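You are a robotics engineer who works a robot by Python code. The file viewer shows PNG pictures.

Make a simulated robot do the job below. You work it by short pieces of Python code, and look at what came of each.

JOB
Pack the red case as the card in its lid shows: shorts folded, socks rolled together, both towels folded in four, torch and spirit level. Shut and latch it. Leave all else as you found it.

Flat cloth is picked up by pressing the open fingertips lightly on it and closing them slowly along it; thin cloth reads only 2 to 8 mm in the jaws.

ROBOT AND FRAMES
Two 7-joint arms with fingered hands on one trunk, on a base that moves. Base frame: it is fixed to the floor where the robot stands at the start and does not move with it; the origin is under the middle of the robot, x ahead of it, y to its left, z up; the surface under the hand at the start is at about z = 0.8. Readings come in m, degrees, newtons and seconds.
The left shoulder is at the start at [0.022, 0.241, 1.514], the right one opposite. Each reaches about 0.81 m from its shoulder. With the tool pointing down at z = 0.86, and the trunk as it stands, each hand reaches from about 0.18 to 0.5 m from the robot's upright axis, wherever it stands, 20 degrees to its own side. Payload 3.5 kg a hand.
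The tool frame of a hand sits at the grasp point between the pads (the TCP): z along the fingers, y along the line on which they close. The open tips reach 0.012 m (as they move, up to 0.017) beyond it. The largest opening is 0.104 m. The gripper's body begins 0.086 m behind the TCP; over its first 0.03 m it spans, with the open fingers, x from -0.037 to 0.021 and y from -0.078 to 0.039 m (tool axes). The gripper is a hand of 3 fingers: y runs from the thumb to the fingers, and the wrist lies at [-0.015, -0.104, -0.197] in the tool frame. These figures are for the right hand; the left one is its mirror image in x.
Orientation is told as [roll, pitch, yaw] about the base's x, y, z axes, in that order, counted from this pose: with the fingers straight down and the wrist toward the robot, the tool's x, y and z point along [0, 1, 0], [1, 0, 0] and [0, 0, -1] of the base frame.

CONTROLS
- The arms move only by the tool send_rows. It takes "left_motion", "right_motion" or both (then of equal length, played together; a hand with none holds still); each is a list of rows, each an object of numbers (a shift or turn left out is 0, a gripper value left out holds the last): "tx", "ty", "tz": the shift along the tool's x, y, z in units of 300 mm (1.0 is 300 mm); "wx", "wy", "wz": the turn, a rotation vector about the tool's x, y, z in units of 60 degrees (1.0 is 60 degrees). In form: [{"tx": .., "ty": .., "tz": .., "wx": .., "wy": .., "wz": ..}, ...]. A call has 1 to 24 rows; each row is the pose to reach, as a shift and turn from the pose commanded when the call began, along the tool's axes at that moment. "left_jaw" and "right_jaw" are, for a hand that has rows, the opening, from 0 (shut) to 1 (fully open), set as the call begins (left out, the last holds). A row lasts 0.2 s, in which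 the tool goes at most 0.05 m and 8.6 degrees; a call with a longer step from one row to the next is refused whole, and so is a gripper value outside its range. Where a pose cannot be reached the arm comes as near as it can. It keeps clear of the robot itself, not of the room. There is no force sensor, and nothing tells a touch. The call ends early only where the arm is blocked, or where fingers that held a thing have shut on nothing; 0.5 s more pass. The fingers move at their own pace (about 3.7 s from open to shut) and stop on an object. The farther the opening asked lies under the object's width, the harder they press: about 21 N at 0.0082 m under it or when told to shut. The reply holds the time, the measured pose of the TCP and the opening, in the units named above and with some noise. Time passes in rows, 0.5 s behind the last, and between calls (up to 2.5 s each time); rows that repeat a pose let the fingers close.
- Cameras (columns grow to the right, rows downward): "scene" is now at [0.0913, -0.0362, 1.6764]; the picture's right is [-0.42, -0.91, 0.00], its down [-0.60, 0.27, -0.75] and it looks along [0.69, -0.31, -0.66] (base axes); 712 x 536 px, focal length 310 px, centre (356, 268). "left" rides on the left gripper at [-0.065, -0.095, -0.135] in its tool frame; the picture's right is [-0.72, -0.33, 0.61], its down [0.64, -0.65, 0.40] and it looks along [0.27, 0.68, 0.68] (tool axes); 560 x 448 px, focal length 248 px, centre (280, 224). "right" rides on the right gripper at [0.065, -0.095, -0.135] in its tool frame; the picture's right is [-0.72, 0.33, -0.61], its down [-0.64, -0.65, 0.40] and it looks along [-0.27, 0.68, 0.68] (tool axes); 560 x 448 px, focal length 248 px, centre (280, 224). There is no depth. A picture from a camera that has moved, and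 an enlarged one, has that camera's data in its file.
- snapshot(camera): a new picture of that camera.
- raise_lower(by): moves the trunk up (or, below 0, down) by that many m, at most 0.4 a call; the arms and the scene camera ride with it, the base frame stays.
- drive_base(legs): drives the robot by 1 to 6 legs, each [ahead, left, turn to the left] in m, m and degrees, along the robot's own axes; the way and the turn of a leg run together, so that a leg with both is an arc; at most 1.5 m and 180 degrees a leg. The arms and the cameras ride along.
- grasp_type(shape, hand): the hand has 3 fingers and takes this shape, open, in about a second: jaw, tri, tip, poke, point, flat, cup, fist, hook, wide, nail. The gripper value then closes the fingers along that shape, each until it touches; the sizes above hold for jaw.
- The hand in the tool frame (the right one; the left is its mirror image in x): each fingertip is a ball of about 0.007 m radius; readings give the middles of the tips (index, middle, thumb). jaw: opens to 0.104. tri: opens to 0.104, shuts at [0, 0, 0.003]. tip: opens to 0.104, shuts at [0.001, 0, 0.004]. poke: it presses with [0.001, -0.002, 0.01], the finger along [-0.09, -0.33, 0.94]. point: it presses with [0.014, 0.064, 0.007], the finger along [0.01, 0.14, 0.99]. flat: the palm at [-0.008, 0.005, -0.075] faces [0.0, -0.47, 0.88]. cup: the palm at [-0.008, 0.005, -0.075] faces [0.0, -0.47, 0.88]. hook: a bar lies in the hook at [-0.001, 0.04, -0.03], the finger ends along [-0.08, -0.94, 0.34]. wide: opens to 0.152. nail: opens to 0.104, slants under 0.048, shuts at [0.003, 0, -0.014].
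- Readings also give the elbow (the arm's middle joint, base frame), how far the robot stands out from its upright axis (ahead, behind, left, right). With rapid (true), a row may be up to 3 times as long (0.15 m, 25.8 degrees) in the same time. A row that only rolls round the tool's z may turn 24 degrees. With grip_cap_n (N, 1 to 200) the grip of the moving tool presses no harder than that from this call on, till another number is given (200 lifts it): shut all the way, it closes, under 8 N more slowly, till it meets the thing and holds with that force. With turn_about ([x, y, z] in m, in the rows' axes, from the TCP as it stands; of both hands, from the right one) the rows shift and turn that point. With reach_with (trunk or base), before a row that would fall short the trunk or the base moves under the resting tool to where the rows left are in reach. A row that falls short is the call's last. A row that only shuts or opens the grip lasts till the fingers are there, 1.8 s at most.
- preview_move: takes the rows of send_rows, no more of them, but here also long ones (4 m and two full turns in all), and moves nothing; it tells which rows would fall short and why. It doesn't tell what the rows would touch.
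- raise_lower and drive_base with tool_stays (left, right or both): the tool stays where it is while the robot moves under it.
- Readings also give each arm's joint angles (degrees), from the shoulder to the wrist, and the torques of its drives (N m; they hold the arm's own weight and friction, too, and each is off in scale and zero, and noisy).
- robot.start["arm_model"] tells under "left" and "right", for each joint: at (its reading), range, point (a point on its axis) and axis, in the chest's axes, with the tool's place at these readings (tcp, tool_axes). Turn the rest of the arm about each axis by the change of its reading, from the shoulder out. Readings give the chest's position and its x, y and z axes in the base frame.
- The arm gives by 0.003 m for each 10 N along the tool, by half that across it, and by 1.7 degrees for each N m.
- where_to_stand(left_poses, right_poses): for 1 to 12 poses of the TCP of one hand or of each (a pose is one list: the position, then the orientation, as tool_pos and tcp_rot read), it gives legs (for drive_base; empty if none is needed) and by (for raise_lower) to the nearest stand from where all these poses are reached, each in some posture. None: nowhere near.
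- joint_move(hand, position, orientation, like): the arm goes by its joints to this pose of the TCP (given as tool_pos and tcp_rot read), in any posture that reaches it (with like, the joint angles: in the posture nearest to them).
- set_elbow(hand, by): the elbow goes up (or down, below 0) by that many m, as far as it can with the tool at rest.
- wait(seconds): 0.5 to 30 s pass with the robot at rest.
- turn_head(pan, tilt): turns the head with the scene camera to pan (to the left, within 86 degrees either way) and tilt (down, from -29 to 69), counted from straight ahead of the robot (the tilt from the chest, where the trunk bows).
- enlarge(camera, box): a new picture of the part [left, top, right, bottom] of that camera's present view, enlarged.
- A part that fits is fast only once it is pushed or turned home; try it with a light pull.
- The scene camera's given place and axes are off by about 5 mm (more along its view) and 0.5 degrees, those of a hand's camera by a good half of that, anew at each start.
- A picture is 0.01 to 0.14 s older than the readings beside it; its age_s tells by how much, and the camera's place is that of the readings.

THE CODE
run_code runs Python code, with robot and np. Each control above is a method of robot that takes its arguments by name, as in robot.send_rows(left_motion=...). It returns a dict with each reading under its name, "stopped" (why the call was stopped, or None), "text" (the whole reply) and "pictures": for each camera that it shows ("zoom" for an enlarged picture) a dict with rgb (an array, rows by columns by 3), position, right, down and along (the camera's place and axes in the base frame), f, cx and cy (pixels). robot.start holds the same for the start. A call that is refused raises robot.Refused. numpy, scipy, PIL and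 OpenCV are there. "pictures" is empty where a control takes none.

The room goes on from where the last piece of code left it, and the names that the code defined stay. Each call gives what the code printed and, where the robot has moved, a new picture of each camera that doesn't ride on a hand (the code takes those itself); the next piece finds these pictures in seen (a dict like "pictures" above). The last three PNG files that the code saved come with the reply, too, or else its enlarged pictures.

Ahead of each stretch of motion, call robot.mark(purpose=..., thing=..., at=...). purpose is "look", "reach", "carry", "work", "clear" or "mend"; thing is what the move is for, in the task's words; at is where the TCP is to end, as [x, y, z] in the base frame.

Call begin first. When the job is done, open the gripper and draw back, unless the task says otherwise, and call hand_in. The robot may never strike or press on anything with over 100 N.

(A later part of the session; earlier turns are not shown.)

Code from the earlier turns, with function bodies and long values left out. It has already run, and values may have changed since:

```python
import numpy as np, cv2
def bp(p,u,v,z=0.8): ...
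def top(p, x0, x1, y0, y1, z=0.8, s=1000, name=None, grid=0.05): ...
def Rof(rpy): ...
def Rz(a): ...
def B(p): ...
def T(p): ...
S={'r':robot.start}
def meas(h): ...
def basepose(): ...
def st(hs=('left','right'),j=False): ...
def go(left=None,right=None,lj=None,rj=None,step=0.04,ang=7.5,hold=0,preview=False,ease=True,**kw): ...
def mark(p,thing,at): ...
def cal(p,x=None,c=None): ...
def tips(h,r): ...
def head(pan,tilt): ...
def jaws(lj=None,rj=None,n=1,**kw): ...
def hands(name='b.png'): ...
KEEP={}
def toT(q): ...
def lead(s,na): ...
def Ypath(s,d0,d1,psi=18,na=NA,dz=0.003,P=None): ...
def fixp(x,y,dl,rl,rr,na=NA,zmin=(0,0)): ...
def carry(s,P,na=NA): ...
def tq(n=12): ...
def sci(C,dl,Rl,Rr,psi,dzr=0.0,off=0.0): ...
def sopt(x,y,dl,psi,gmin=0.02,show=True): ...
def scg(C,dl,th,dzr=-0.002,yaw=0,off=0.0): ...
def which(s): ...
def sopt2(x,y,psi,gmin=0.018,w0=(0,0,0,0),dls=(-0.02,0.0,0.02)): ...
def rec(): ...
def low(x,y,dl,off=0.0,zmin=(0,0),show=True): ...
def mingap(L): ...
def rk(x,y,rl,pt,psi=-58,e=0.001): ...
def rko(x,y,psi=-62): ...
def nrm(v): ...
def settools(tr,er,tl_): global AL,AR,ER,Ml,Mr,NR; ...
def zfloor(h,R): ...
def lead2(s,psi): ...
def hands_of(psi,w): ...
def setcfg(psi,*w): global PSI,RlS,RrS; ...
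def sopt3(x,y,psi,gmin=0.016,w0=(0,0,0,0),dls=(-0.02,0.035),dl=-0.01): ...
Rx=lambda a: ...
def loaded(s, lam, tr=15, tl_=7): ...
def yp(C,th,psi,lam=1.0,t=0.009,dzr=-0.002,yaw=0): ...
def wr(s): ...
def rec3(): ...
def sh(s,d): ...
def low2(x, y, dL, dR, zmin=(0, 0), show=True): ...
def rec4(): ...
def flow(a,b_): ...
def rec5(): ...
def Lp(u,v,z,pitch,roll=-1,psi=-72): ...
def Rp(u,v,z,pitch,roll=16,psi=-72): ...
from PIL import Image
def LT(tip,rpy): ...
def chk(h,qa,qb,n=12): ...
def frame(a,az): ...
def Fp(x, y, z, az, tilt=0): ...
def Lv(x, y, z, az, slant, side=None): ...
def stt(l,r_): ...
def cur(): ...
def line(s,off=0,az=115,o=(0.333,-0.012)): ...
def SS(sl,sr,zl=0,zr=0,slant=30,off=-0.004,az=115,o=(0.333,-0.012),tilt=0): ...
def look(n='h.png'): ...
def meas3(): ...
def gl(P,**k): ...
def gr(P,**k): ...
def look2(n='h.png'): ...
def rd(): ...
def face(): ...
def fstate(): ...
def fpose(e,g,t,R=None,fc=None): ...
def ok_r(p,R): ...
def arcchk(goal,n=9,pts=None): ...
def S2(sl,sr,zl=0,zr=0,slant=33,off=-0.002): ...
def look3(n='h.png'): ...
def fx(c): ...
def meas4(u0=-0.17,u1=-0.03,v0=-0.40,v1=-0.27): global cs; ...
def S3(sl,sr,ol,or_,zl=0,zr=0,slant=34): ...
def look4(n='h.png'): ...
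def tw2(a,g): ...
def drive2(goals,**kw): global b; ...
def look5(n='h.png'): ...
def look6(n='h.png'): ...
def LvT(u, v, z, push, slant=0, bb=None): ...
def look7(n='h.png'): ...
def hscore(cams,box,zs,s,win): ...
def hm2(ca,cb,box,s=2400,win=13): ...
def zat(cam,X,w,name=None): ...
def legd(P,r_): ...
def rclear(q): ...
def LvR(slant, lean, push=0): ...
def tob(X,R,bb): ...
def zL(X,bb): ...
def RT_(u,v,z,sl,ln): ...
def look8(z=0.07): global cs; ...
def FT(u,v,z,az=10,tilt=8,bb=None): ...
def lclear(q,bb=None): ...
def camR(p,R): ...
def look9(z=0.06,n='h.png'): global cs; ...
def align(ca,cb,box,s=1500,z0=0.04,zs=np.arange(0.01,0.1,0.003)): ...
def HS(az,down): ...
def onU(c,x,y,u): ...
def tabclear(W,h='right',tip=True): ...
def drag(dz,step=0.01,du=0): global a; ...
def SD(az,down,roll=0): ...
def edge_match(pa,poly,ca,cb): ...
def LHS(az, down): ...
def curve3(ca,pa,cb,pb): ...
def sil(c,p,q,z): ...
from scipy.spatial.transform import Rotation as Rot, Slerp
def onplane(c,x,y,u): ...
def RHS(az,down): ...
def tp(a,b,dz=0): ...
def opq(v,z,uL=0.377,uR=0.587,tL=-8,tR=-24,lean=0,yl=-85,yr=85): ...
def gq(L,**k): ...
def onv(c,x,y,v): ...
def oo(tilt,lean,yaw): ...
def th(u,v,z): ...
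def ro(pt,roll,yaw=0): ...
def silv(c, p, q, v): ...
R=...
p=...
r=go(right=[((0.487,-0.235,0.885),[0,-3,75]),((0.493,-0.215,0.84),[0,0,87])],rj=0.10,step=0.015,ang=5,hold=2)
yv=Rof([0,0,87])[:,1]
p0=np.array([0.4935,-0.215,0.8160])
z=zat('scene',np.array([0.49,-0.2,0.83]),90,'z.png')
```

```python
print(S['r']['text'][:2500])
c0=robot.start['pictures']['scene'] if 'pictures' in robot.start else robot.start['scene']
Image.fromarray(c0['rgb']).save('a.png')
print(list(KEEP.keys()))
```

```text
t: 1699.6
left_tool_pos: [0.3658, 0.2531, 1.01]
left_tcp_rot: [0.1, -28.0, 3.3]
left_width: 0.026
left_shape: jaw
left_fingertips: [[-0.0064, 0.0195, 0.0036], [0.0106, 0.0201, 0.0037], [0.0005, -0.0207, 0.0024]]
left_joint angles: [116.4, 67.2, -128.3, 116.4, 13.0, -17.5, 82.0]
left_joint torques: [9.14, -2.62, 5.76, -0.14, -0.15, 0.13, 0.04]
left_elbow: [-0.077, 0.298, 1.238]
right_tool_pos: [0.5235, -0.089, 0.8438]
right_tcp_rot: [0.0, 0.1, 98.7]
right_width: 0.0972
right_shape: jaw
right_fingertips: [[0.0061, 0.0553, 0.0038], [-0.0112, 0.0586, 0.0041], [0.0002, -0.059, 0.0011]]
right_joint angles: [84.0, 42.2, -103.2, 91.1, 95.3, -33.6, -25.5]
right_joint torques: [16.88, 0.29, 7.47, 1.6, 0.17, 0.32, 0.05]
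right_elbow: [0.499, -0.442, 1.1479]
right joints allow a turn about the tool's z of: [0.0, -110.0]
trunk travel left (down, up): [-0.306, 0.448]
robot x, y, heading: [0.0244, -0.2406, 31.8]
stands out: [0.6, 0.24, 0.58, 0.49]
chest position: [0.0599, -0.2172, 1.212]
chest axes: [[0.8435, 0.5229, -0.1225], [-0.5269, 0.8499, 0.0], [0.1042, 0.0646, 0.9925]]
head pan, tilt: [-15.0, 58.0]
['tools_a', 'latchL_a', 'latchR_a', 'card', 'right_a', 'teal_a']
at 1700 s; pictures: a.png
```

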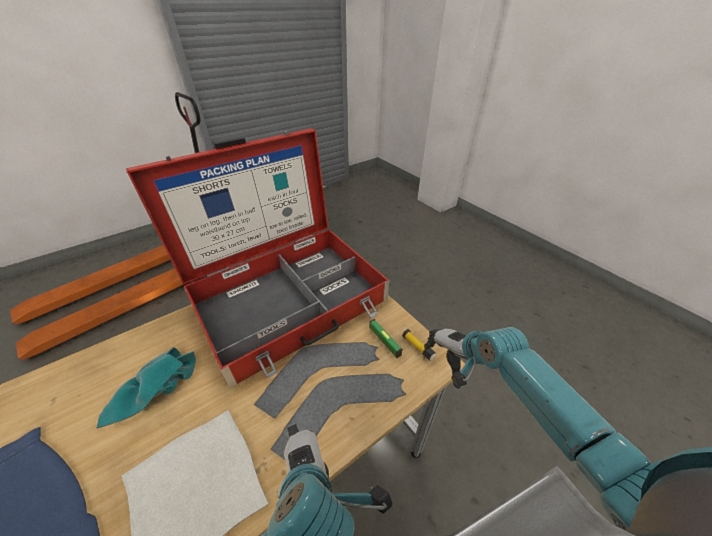

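```python
mark('reach','white towel',(0.502,-0.192,0.818))
go(right=[((0.502,-0.192,0.833),[0,0,90.5])],rj=0.072,step=0.004,hold=3)
st(('right',)); print(tips('right',S['r'])); print(S['r']['right_fingertips'])
z=zat('scene',np.array([0.49,-0.2,0.83]),90,'z.png')
zr=zat('right',np.array([0.47,-0.19,0.81]),200,'z2.png')
c0t=cal({**c0,'cam':'scene'})
for px in [(700,322),(460,198),(420,205),(440,212)]: print(bp(c0t,*px,0.0))
```

```text
right T [ 0.5015 -0.1926  0.8332] rpy [ 0.1 -0.  90.4] err mm [-0.5 -0.6  0.2] w 0.0731
t 1701.3 base [-0.0249 -0.2405 20.1   ] chest z 1.212
[[ 0.4956 -0.15    0.8299]
 [ 0.5124 -0.1497  0.8292]
 [ 0.5022 -0.2363  0.8305]]
[[0.0056, 0.0426, 0.0033], [-0.0112, 0.0428, 0.004], [-0.0004, -0.0437, 0.0027]]
[-0.1783 -2.7523  0.    ]
[ 1.9305 -2.7917  0.    ]
[ 2.0769 -2.3243  0.    ]
[ 1.8531 -2.3903  0.    ]
at 1701 s; pictures: scene, z.png, z2.png
```

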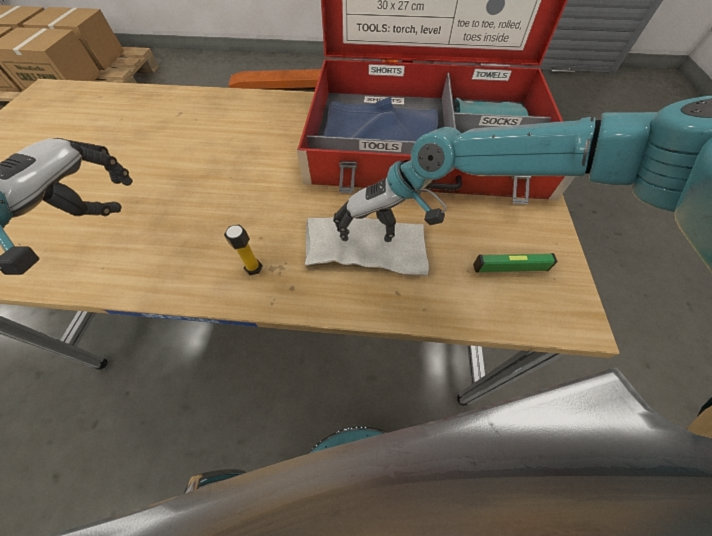

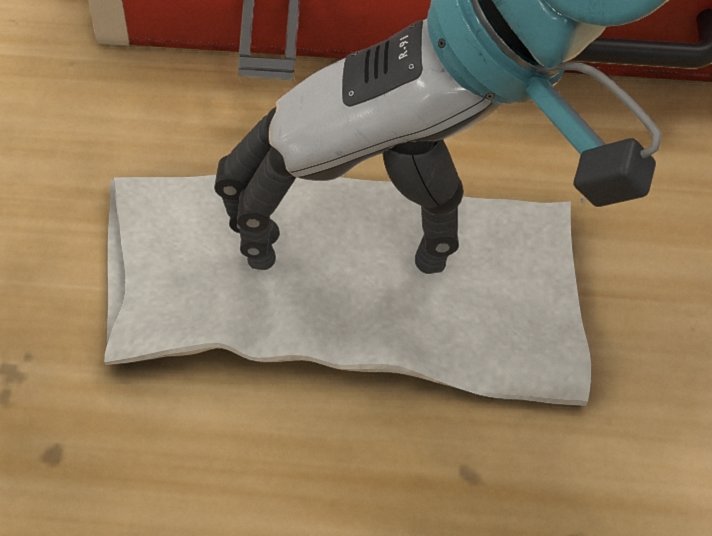

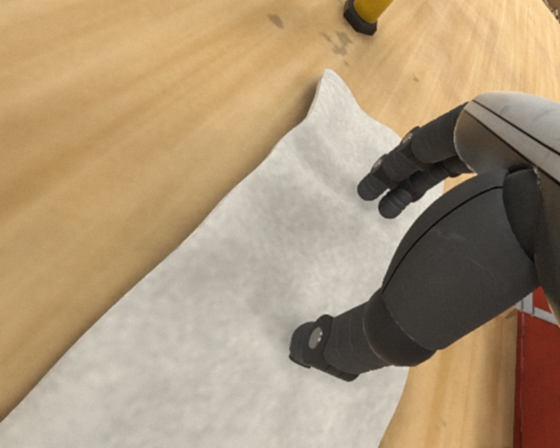

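```python
go(right=[((0.502,-0.1935,0.8158),[0,0,90.5])],step=0.005,hold=1)
st(('right',)); print(tips('right',S['r']))
mark('work','white towel',(0.502,-0.1935,0.816))
jaws(rj=0.0,n=14,grip_cap_n=17)
st(('right',)); print(tips('right',S['r']))
z=zat('scene',np.array([0.49,-0.195,0.83]),70,'z.png')
zr=zat('right',np.array([0.47,-0.19,0.82]),150,'z2.png')
```

```text
right T [ 0.5018 -0.1933  0.8175] rpy [-0.  -0.2 90.4] err mm [-0.2  0.2  1.7] w 0.0716
t 1703.0 base [-0.0249 -0.2405 20.1   ] chest z 1.2121
[[ 0.4959 -0.1507  0.8143]
 [ 0.5127 -0.1504  0.8136]
 [ 0.5025 -0.237   0.8146]]
right T [ 0.5023 -0.1929  0.8193] rpy [-0.1 -0.2 90.4] err mm [0.3 0.6 3.5] w 0.0
t 1709.3 base [-0.0249 -0.2405 20.1   ] chest z 1.2121
[[ 0.4951 -0.1913  0.8153]
 [ 0.5153 -0.1885  0.8146]
 [ 0.5033 -0.2142  0.8152]]
at 1709 s; pictures: scene, z.png, z2.png
```

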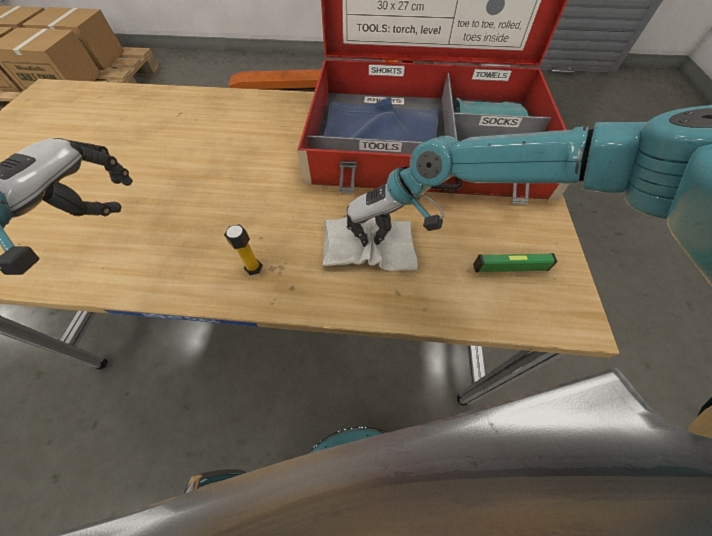

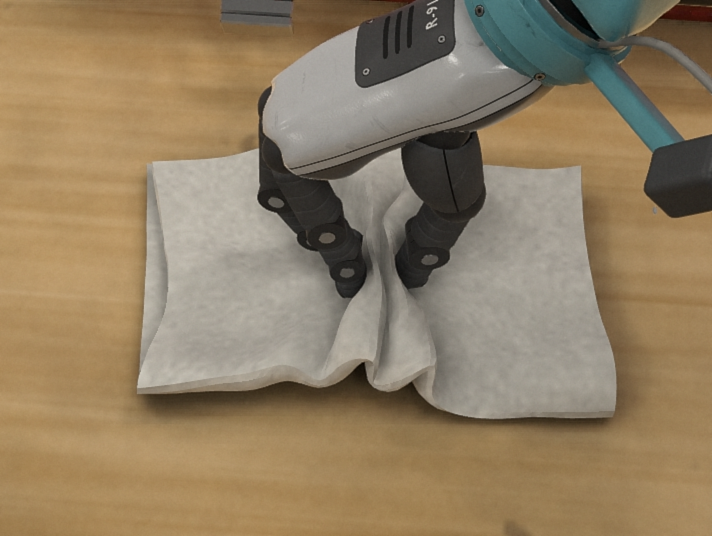

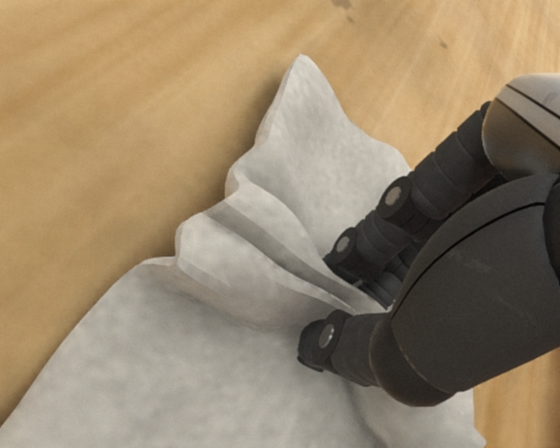

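```python
mark('mend','white towel',(0.502,-0.194,0.816))
go(right=[((0.502,-0.1945,0.8158),[0,0,90.5])],rj=0.104,hold=20)
st(('right',)); print(tips('right',S['r']))
z=zat('scene',np.array([0.49,-0.2,0.83]),90,'z.png')
top(z,0.35,0.65,-0.40,0.0,z=0.808,s=2000,name='t.png')
zr=zat('right',np.array([0.47,-0.19,0.81]),200,'z2.png')
```

```text
right T [ 0.5022 -0.1949  0.8169] rpy [-0.  -0.2 90.4] err mm [ 0.2 -0.4  1.1] w 0.0911
t 1713.9 base [-0.0249 -0.2405 20.1   ] chest z 1.212
[[ 0.4962 -0.1355  0.8145]
 [ 0.5132 -0.1359  0.813 ]
 [ 0.5025 -0.2498  0.8147]]
at 1715 s; pictures: scene, z.png, t.png, z2.png
```

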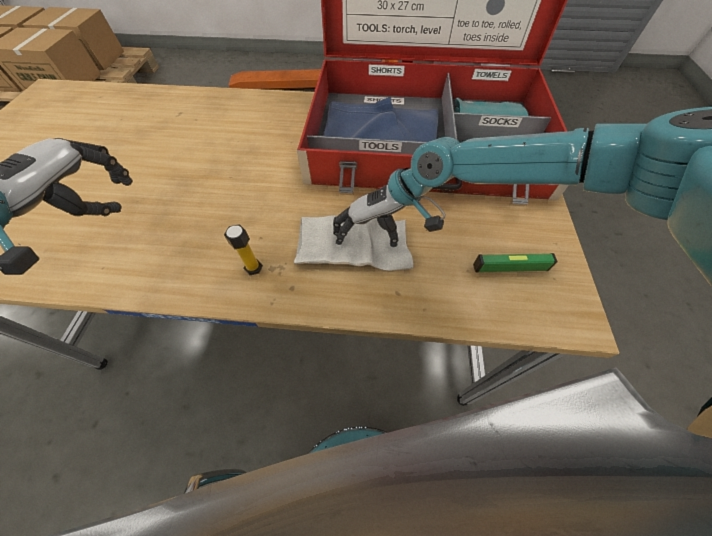

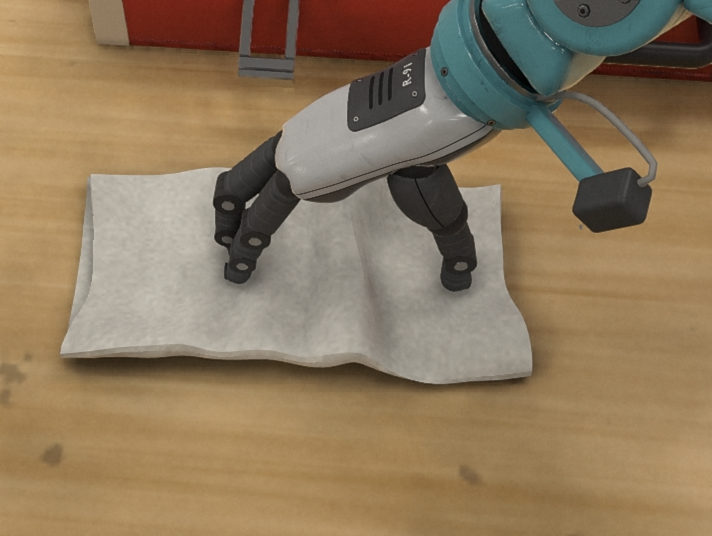

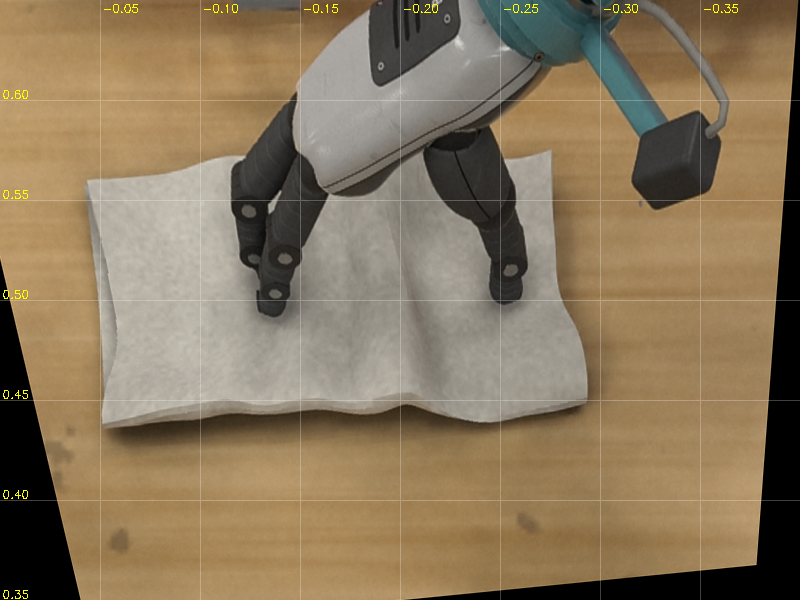

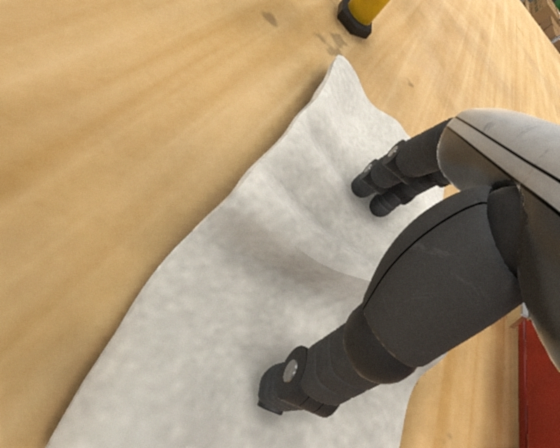

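```python
p0=np.array([0.502,-0.1945,0.8145])
go(right=[(p0+[0,0,0.0058],[0,-6,90.5]),(p0+[0,-0.046,0.0058],[0,-6,90.5])],step=0.007,ang=3,hold=1)
st(('right',)); print(tips('right',S['r']))
mark('reach','white towel',(0.502,-0.195,0.816))
go(right=[(p0+[0,-0.046,0.020],[0,-4,90.5])],step=0.01,ang=3)
go(right=[((0.503,-0.197,0.838),[0,0,90.5])],rj=0.04,step=0.006,ang=3,hold=2)
z=zat('scene',np.array([0.49,-0.2,0.83]),90,'z.png')
top(z,0.35,0.65,-0.40,0.0,z=0.808,s=2000,name='t.png')
zr=zat('right',np.array([0.47,-0.19,0.81]),200,'z2.png')
```

```text
right T [ 0.5023 -0.2409  0.821 ] rpy [-0.1 -5.8 90.3] err mm [ 0.3 -0.4  0.7] w 0.0907
t 1718.8 base [-0.0249 -0.2405 20.1   ] chest z 1.2119
[[ 0.4964 -0.1815  0.8244]
 [ 0.5134 -0.1818  0.8229]
 [ 0.5022 -0.2931  0.8132]]
at 1722 s; pictures: scene, z.png, t.png, z2.png
```

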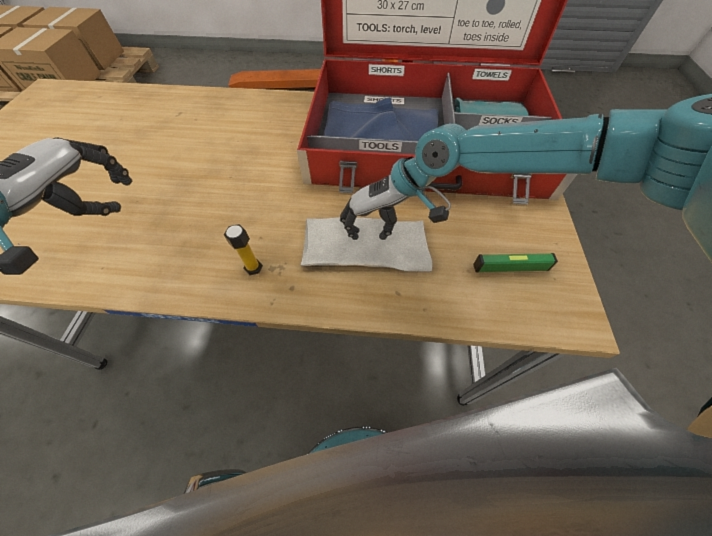

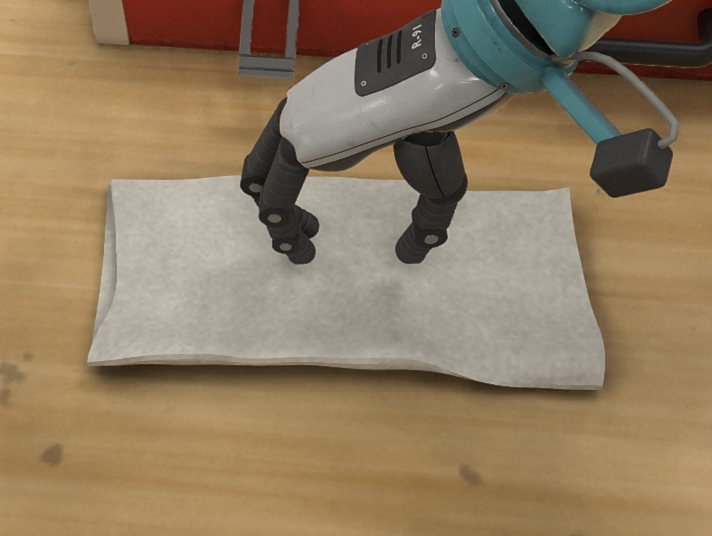

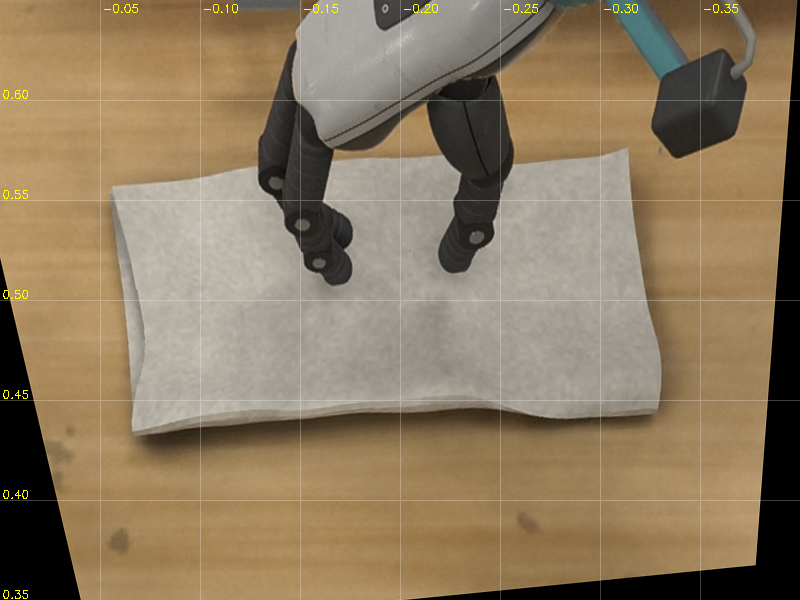

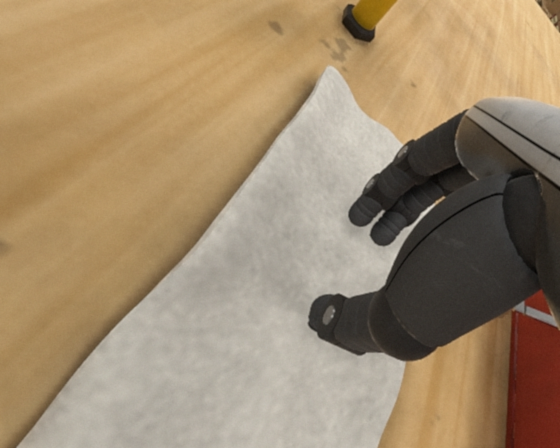

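```python
go(right=[((0.504,-0.1925,0.826),[0,0,94]),((0.504,-0.1925,0.8158),[0,0,94])],step=0.005,ang=3,hold=1)
st(('right',)); print(tips('right',S['r']))
mark('work','white towel',(0.504,-0.1925,0.816))
jaws(rj=0.0,n=9,grip_cap_n=17)
st(('right',)); print(tips('right',S['r']))
z=zat('scene',np.array([0.49,-0.195,0.83]),70,'z.png')
zr=zat('right',np.array([0.47,-0.19,0.82]),150,'z2.png')
```

```text
right T [ 0.5044 -0.1925  0.8178] rpy [-0.2 -0.3 93.9] err mm [0.4 0.  2. ] w 0.0403
t 1723.7 base [-0.0249 -0.2406 20.1   ] chest z 1.2114
[[ 0.4965 -0.1652  0.8132]
 [ 0.5137 -0.1641  0.8143]
 [ 0.5068 -0.2203  0.8143]]
right T [ 0.5046 -0.192   0.8184] rpy [-0.3 -0.4 93.9] err mm [0.6 0.5 2.6] w 0.0
t 1727.9 base [-0.0249 -0.2405 20.1   ] chest z 1.2113
[[ 0.4969 -0.1896  0.8143]
 [ 0.5141 -0.1887  0.8142]
 [ 0.5045 -0.204   0.8145]]
at 1728 s; pictures: scene, z.png, z2.png
```

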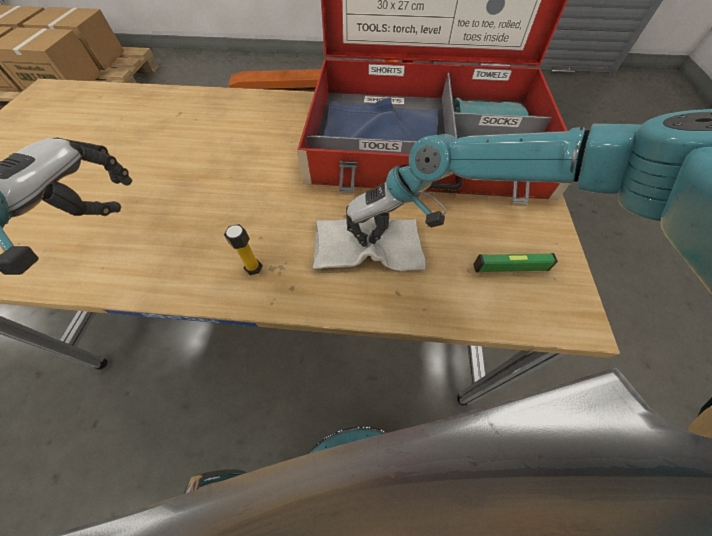

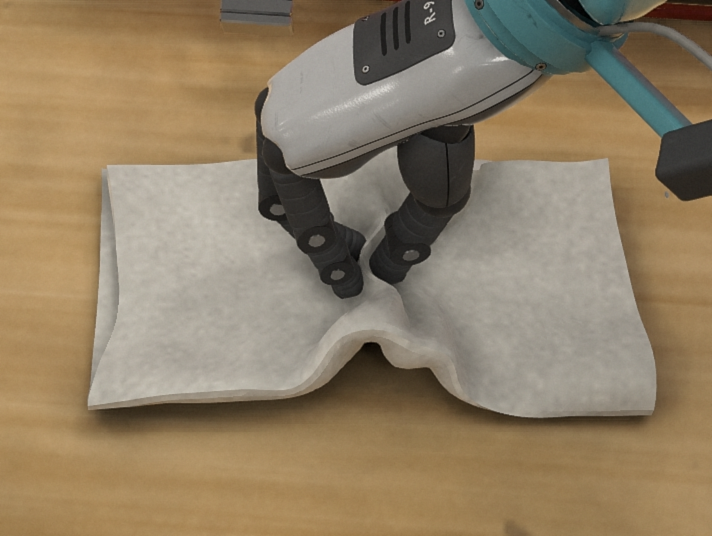

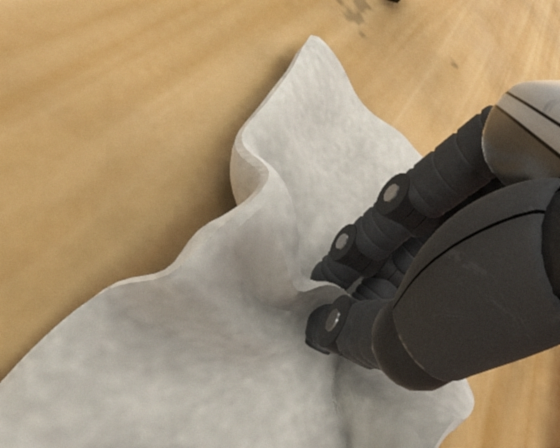

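```python
go(right=[((0.504,-0.1925,0.843),[0,0,94])],step=0.006,hold=1)
st(('right',)); print(tips('right',S['r']))
z=zat('scene',np.array([0.49,-0.195,0.83]),70,'z.png')
zr=zat('right',np.array([0.47,-0.19,0.82]),150,'z2.png')
```

```text
right T [ 0.504  -0.1926  0.8432] rpy [-0.2 -0.2 93.9] err mm [ 0.  -0.1  0.2] w 0.0
t 1729.4 base [-0.0249 -0.2405 20.1   ] chest z 1.2113
[[ 0.4962 -0.1902  0.8391]
 [ 0.5134 -0.1893  0.8389]
 [ 0.5043 -0.205   0.8398]]
at 1730 s; pictures: scene, z.png, z2.png
```

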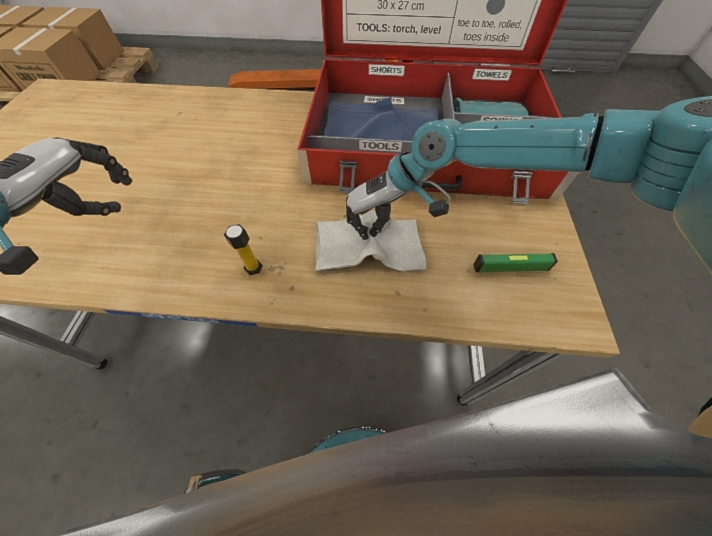

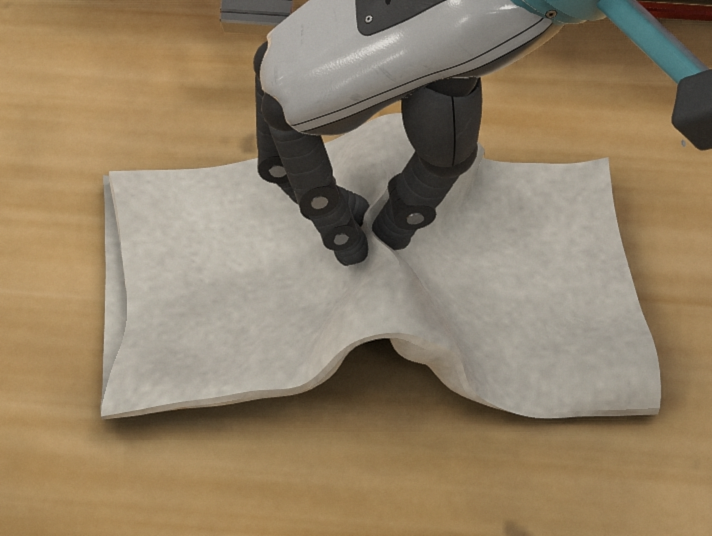

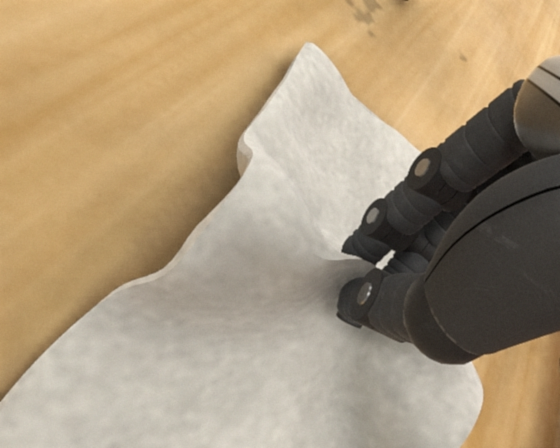

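```python
go(right=[((0.504,-0.1945,0.839),[0,0,94])],rj=0.062,step=0.002,hold=8)
st(('right',)); print(tips('right',S['r']))
z=zat('scene',np.array([0.49,-0.195,0.83]),70,'z.png')
top(z,0.35,0.65,-0.40,0.0,z=0.808,s=2000,name='t.png')
zr=zat('right',np.array([0.47,-0.19,0.82]),150,'z2.png')
```

```text
right T [ 0.5039 -0.1947  0.8389] rpy [-0.2 -0.2 93.9] err mm [-0.1 -0.2 -0.1] w 0.0601
t 1731.8 base [-0.0249 -0.2405 20.1   ] chest z 1.212
[[ 0.4964 -0.1574  0.8354]
 [ 0.512  -0.1562  0.8347]
 [ 0.5063 -0.2339  0.8376]]
at 1732 s; pictures: scene, z.png, t.png, z2.png
```

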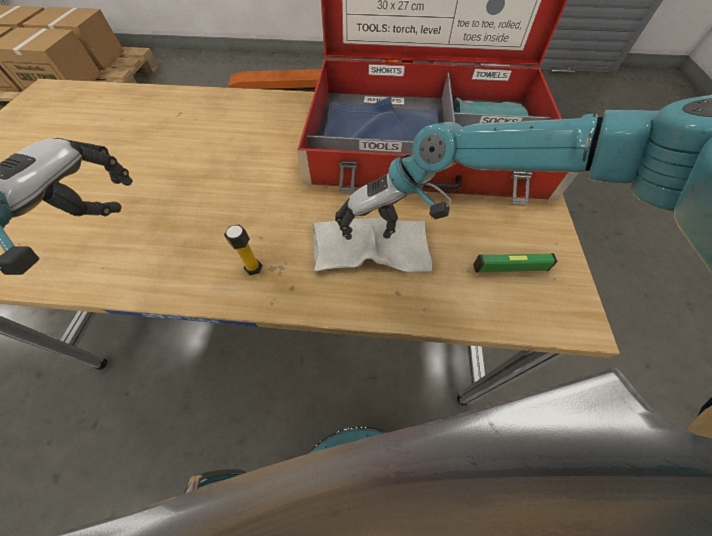

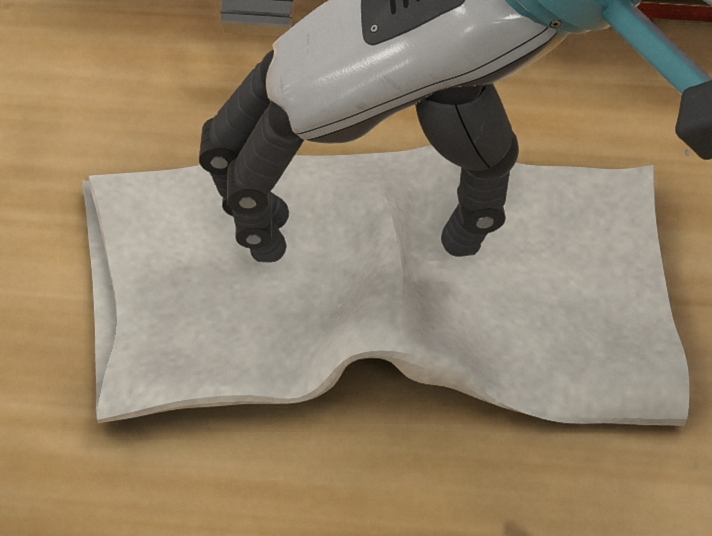

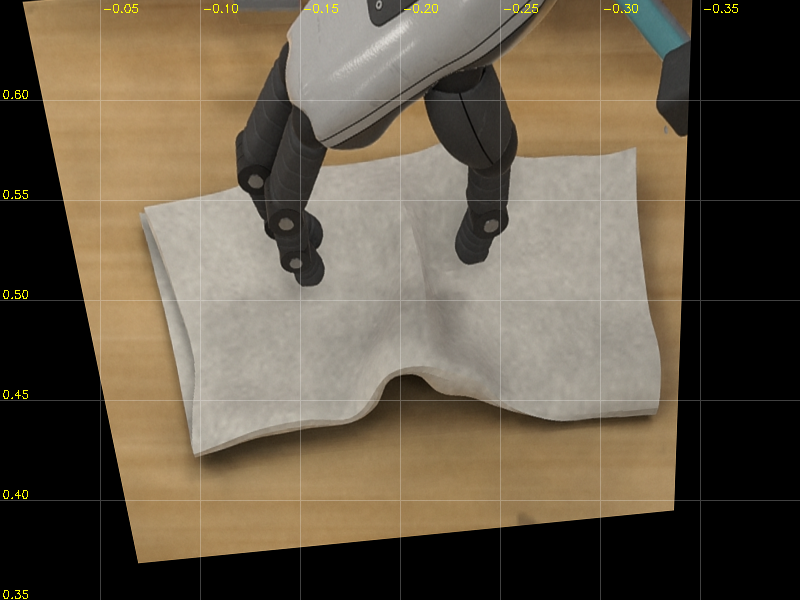

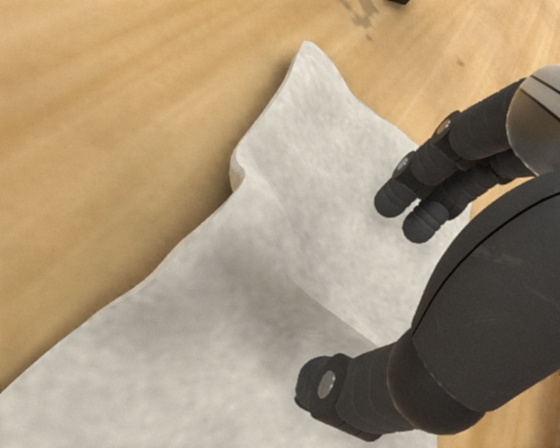

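```python
go(right=[((0.502,-0.2075,0.830),[0,0,97]),((0.502,-0.2075,0.8158),[0,0,97])],step=0.005,ang=3,hold=1)
st(('right',)); print(tips('right',S['r']))
jaws(rj=0.0,n=13,grip_cap_n=18)
st(('right',)); print(tips('right',S['r']))
z=zat('scene',np.array([0.49,-0.205,0.83]),70,'z.png')
zr=zat('right',np.array([0.47,-0.205,0.82]),150,'z2.png')
```

```text
right T [ 0.5024 -0.2074  0.8175] rpy [-0.2 -0.3 97.1] err mm [0.4 0.1 1.7] w 0.063
t 1734.1 base [-0.0249 -0.2405 20.1   ] chest z 1.2121
[[ 0.4929 -0.1706  0.8141]
 [ 0.5083 -0.1684  0.8133]
 [ 0.5075 -0.2462  0.8144]]
right T [ 0.5024 -0.207   0.8188] rpy [-0.4 -0.3 97.1] err mm [0.4 0.5 3. ] w 0.0
t 1739.4 base [-0.0249 -0.2405 20.1   ] chest z 1.2121
[[ 0.4967 -0.2058  0.8141]
 [ 0.5152 -0.2027  0.8146]
 [ 0.5041 -0.2254  0.8149]]
at 1739 s; pictures: scene, z.png, z2.png
```

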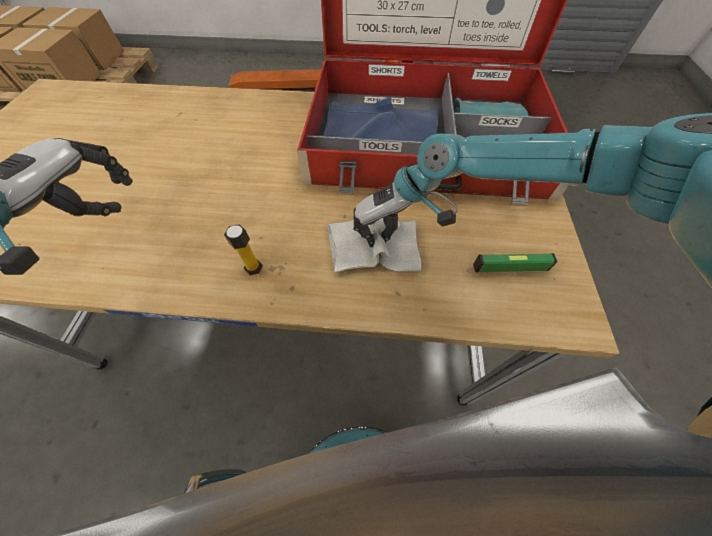

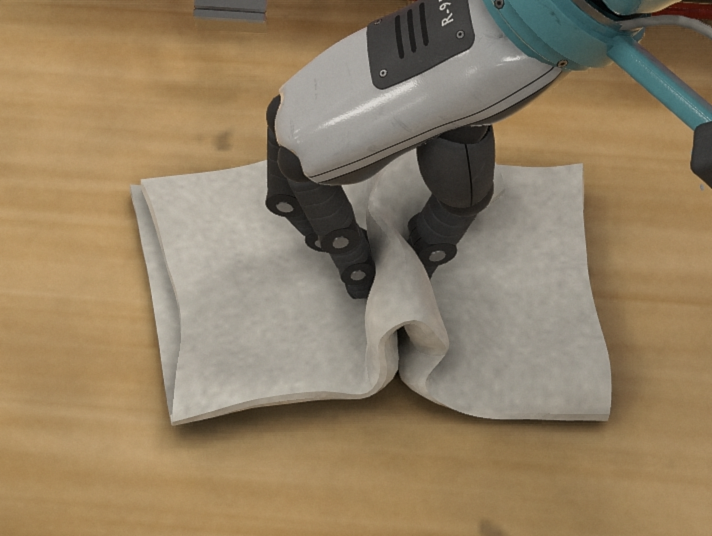

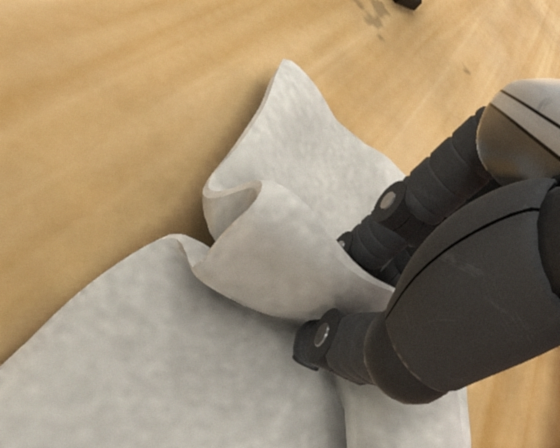

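```python
mark('carry','white towel',(0.965,-0.53,0.853))
go(right=[((0.502,-0.2075,0.88),[0,0,97]),((0.51,-0.23,0.955),[0,-5,92])],step=0.012,ang=3)
st(('right',)); print(tips('right',S['r']))
z=zat('scene',np.array([0.50,-0.225,0.90]),85,'z.png')
zr=zat('right',np.array([0.50,-0.225,0.90]),200,'z2.png')
a,b=hands('b.png')
```

```text
right T [ 0.5101 -0.2302  0.9558] rpy [-0.1 -4.8 92.1] err mm [ 0.1 -0.2  0.8] w 0.0
t 1742.7 base [-0.0249 -0.2405 20.1   ] chest z 1.2125
[[ 0.5039 -0.228   0.9518]
 [ 0.5232 -0.2268  0.9518]
 [ 0.5126 -0.2478  0.9493]]
at 1743 s; pictures: scene, z.png, z2.png, b.png
```

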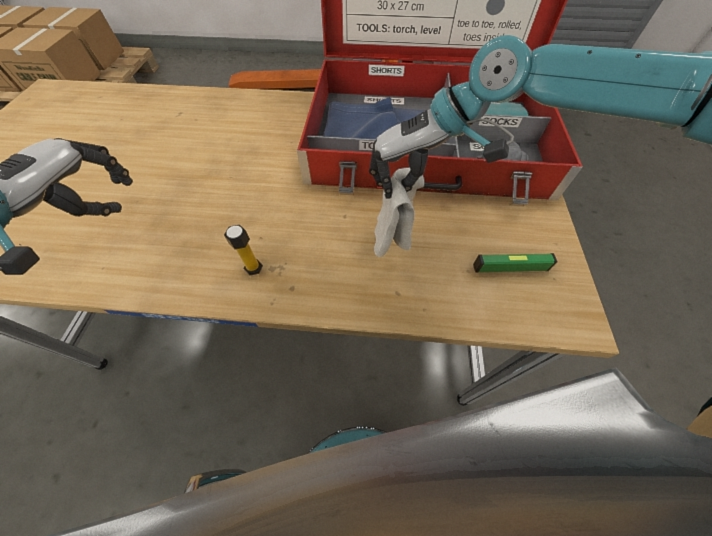

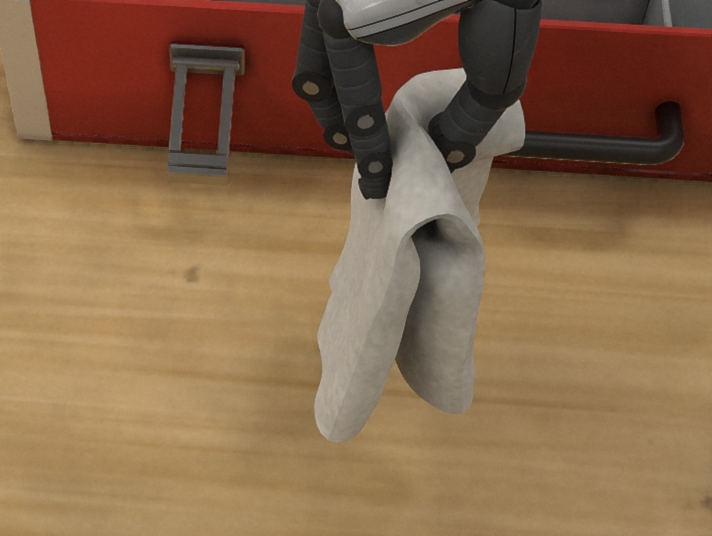

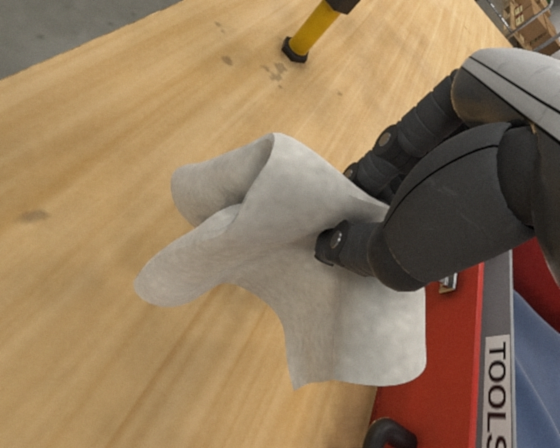

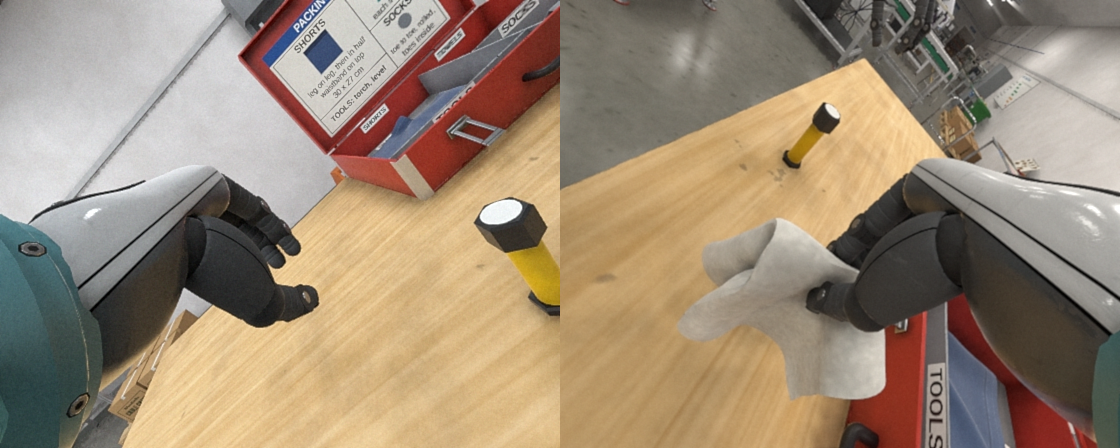

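```python
SB=(0.70,-1.0,88.0)
def torel(stand,p): 
    return Rz(-stand[2])@(np.array(p)-[stand[0],stand[1],0])
def fromrel(stand,p):
    return Rz(stand[2])@np.array(p)+[stand[0],stand[1],0]
b=basepose()
rel=torel(SB,(0.96,-0.32,1.055)); p1=fromrel(b,rel); yaw1=90-SB[2]+b[2]
print(rel,p1,yaw1)
W=[((0.53,-0.235,1.03),[0,-14,68]),(p1,[0,-25,yaw1])]
print(go(right=W,preview=True))
go(right=W,step=0.025,ang=5)
st(j=True)
r=S['r']; el=T(r['right_elbow']); p,R=meas('right'); wr=p+R@[-0.015,-0.104,-0.197]
print('at B: elbow',fromrel(SB,torel(b,el)),'wrist',fromrel(SB,torel(b,wr)))
print('left at B',fromrel(SB,torel(b,meas('left')[0])),fromrel(SB,torel(b,T(r['left_elbow']))))
a,b_=hands('b.png')
```

```text
[ 0.6887 -0.2361  1.055 ] [ 0.703  -0.2256  1.055 ] 22.1
Traceback (most recent call last):
  File "code692", line 10, in <module>
    print(go(right=W,preview=True))
          ~~^^^^^^^^^^^^^^^^^^^^^^
  File "code12", line 69, in go
    return send(rows,{'left':lj,'right':rj},preview,**kw)
  File "code175", line 6, in send
    a={h+'_motion':[rel(*CMD[h],*L[i]) for i in k] for h,L in rows.items()}
                    ~~~^^^^^^^^^^^^^^^
TypeError: 'numpy.ndarray' object is not callable
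at 1743 s; pictures: none, as the robot has not moved
```

```python
def rel(p0,Ra,p1,Rb):
    t=Ra.T@(np.asarray(p1)-p0)/0.3; w=np.degrees(Rot.from_matrix(Ra.T@Rb).as_rotvec())/60
    return dict(tx=float(t[0]),ty=float(t[1]),tz=float(t[2]),wx=float(w[0]),wy=float(w[1]),wz=float(w[2]))
b=basepose()
W=[((0.53,-0.235,1.03),[0,-14,68]),(p1,[0,-25,yaw1])]
pv=go(right=W,preview=True); print(pv)
if 'every row' in pv:
    go(right=W,step=0.025,ang=5)
st(j=True)
r=S['r']; el=T(r['right_elbow']); p,R=meas('right'); wr=p+R@[-0.015,-0.104,-0.197]
print('at B: elbow',fromrel(SB,torel(b,el)),'wrist',fromrel(SB,torel(b,wr)))
print('left at B',fromrel(SB,torel(b,meas('left')[0])),fromrel(SB,torel(b,T(r['left_elbow']))))
ha,hb=hands('b.png')
```

```text
every row is in reach
left T [0.4095 0.1737 1.01  ] rpy [  0.1 -28.   -8.4] err mm [ 0.1 -0.3  0.1] w 0.026
   q [116.2, 67.2, -128.2, 116.3, 12.8, -17.5, 82.1] tq [9.42, -2.27, 5.71, -0.12, -0.16, 0.17, 0.04] elbow [-0.014   0.3072  1.238 ]
right T [ 0.7034 -0.226   1.0551] rpy [  0.  -25.1  22.3] err mm [ 0.4 -0.4  0.1] w 0.0
   q [93.6, 45.5, -88.8, 90.3, 34.8, -48.7, 64.4] tq [17.28, -0.23, 8.67, 0.29, -0.42, 0.23, 0.08] elbow [ 0.4003 -0.5475  1.197 ]
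t 1747.0 base [-0.0249 -0.2405 20.1   ] chest z 1.2124
at B: elbow [ 1.1444 -0.7216  1.197 ] wrist [ 0.9762 -0.4975  1.1894]
left at B [ 0.4797 -0.4417  1.01  ] [ 0.1966 -0.7838  1.238 ]
at 1747 s; pictures: scene, b.png
```

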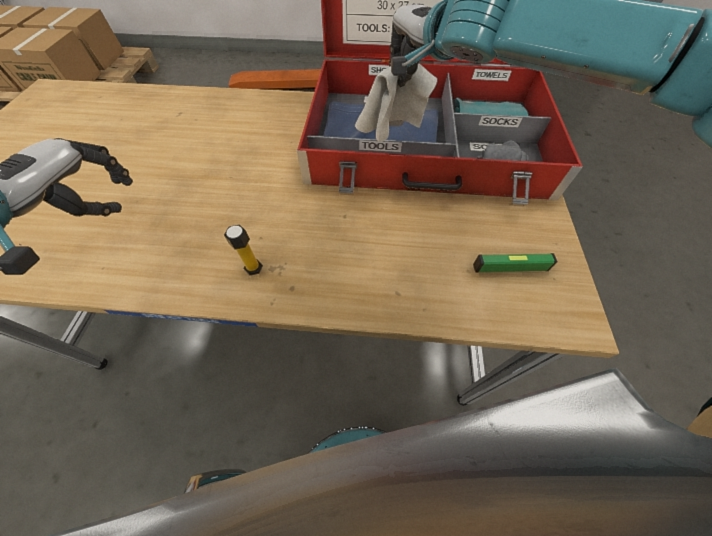

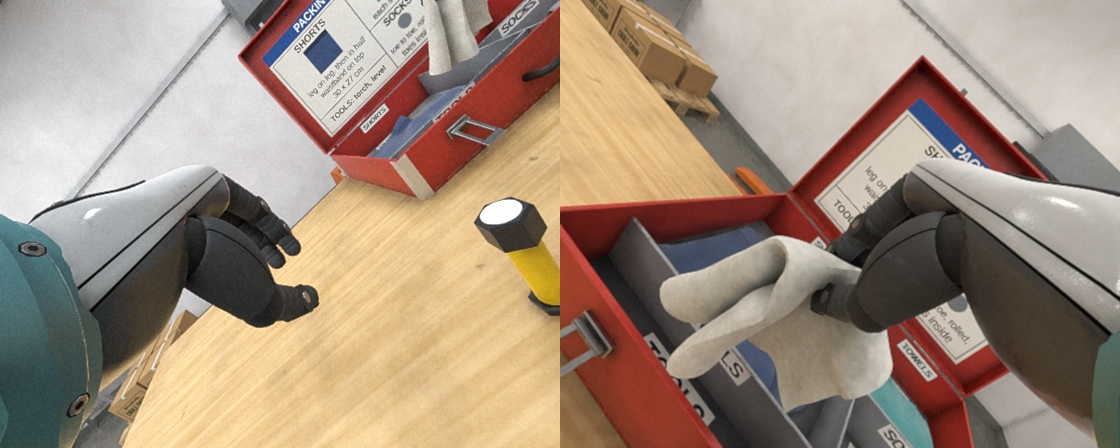

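```python
r=drive2([(-0.02,-0.70,35),(0.10,-0.95,50),(0.36,-1.03,66),(0.60,-1.01,80)])
head(-30,42)
print(basepose()); st(j=True)
z=zat('scene',np.array([0.95,-0.45,0.92]),130,'z.png')
ha,hb=hands('b.png')
```

```text
left T [ 0.4589 -0.4196  1.01  ] rpy [  0.1 -27.9  50.7] err mm [0. 0. 0.] w 0.026
right T [ 0.9524 -0.3729  1.0545] rpy [  0.  -25.1  81.4] err mm [0. 0. 0.] w 0.0
t 1755.4 base [ 0.5886 -1.0091 79.2   ] chest z 1.2124
[ 0.5891 -1.009  79.2   ]
left T [ 0.4589 -0.4197  1.01  ] rpy [  0.1 -28.   50.7] err mm [ 0.1 -0.1  0. ] w 0.026
   q [116.2, 67.2, -128.2, 116.3, 12.8, -17.5, 82.1] tq [9.13, -2.47, 5.78, -0.1, -0.16, 0.16, 0.03] elbow [ 0.1267 -0.7145  1.238 ]
right T [ 0.9526 -0.3729  1.0547] rpy [  0.  -25.1  81.4] err mm [ 0.2 -0.   0.2] w 0.0
   q [93.6, 45.5, -88.8, 90.4, 34.7, -48.7, 64.5] tq [17.96, 0.01, 8.88, 0.47, -0.37, 0.32, 0.05] elbow [ 1.0733 -0.7982  1.197 ]
t 1756.6 base [ 0.5891 -1.009  79.2   ] chest z 1.2124
at 1757 s; pictures: scene, z.png, b.png
```

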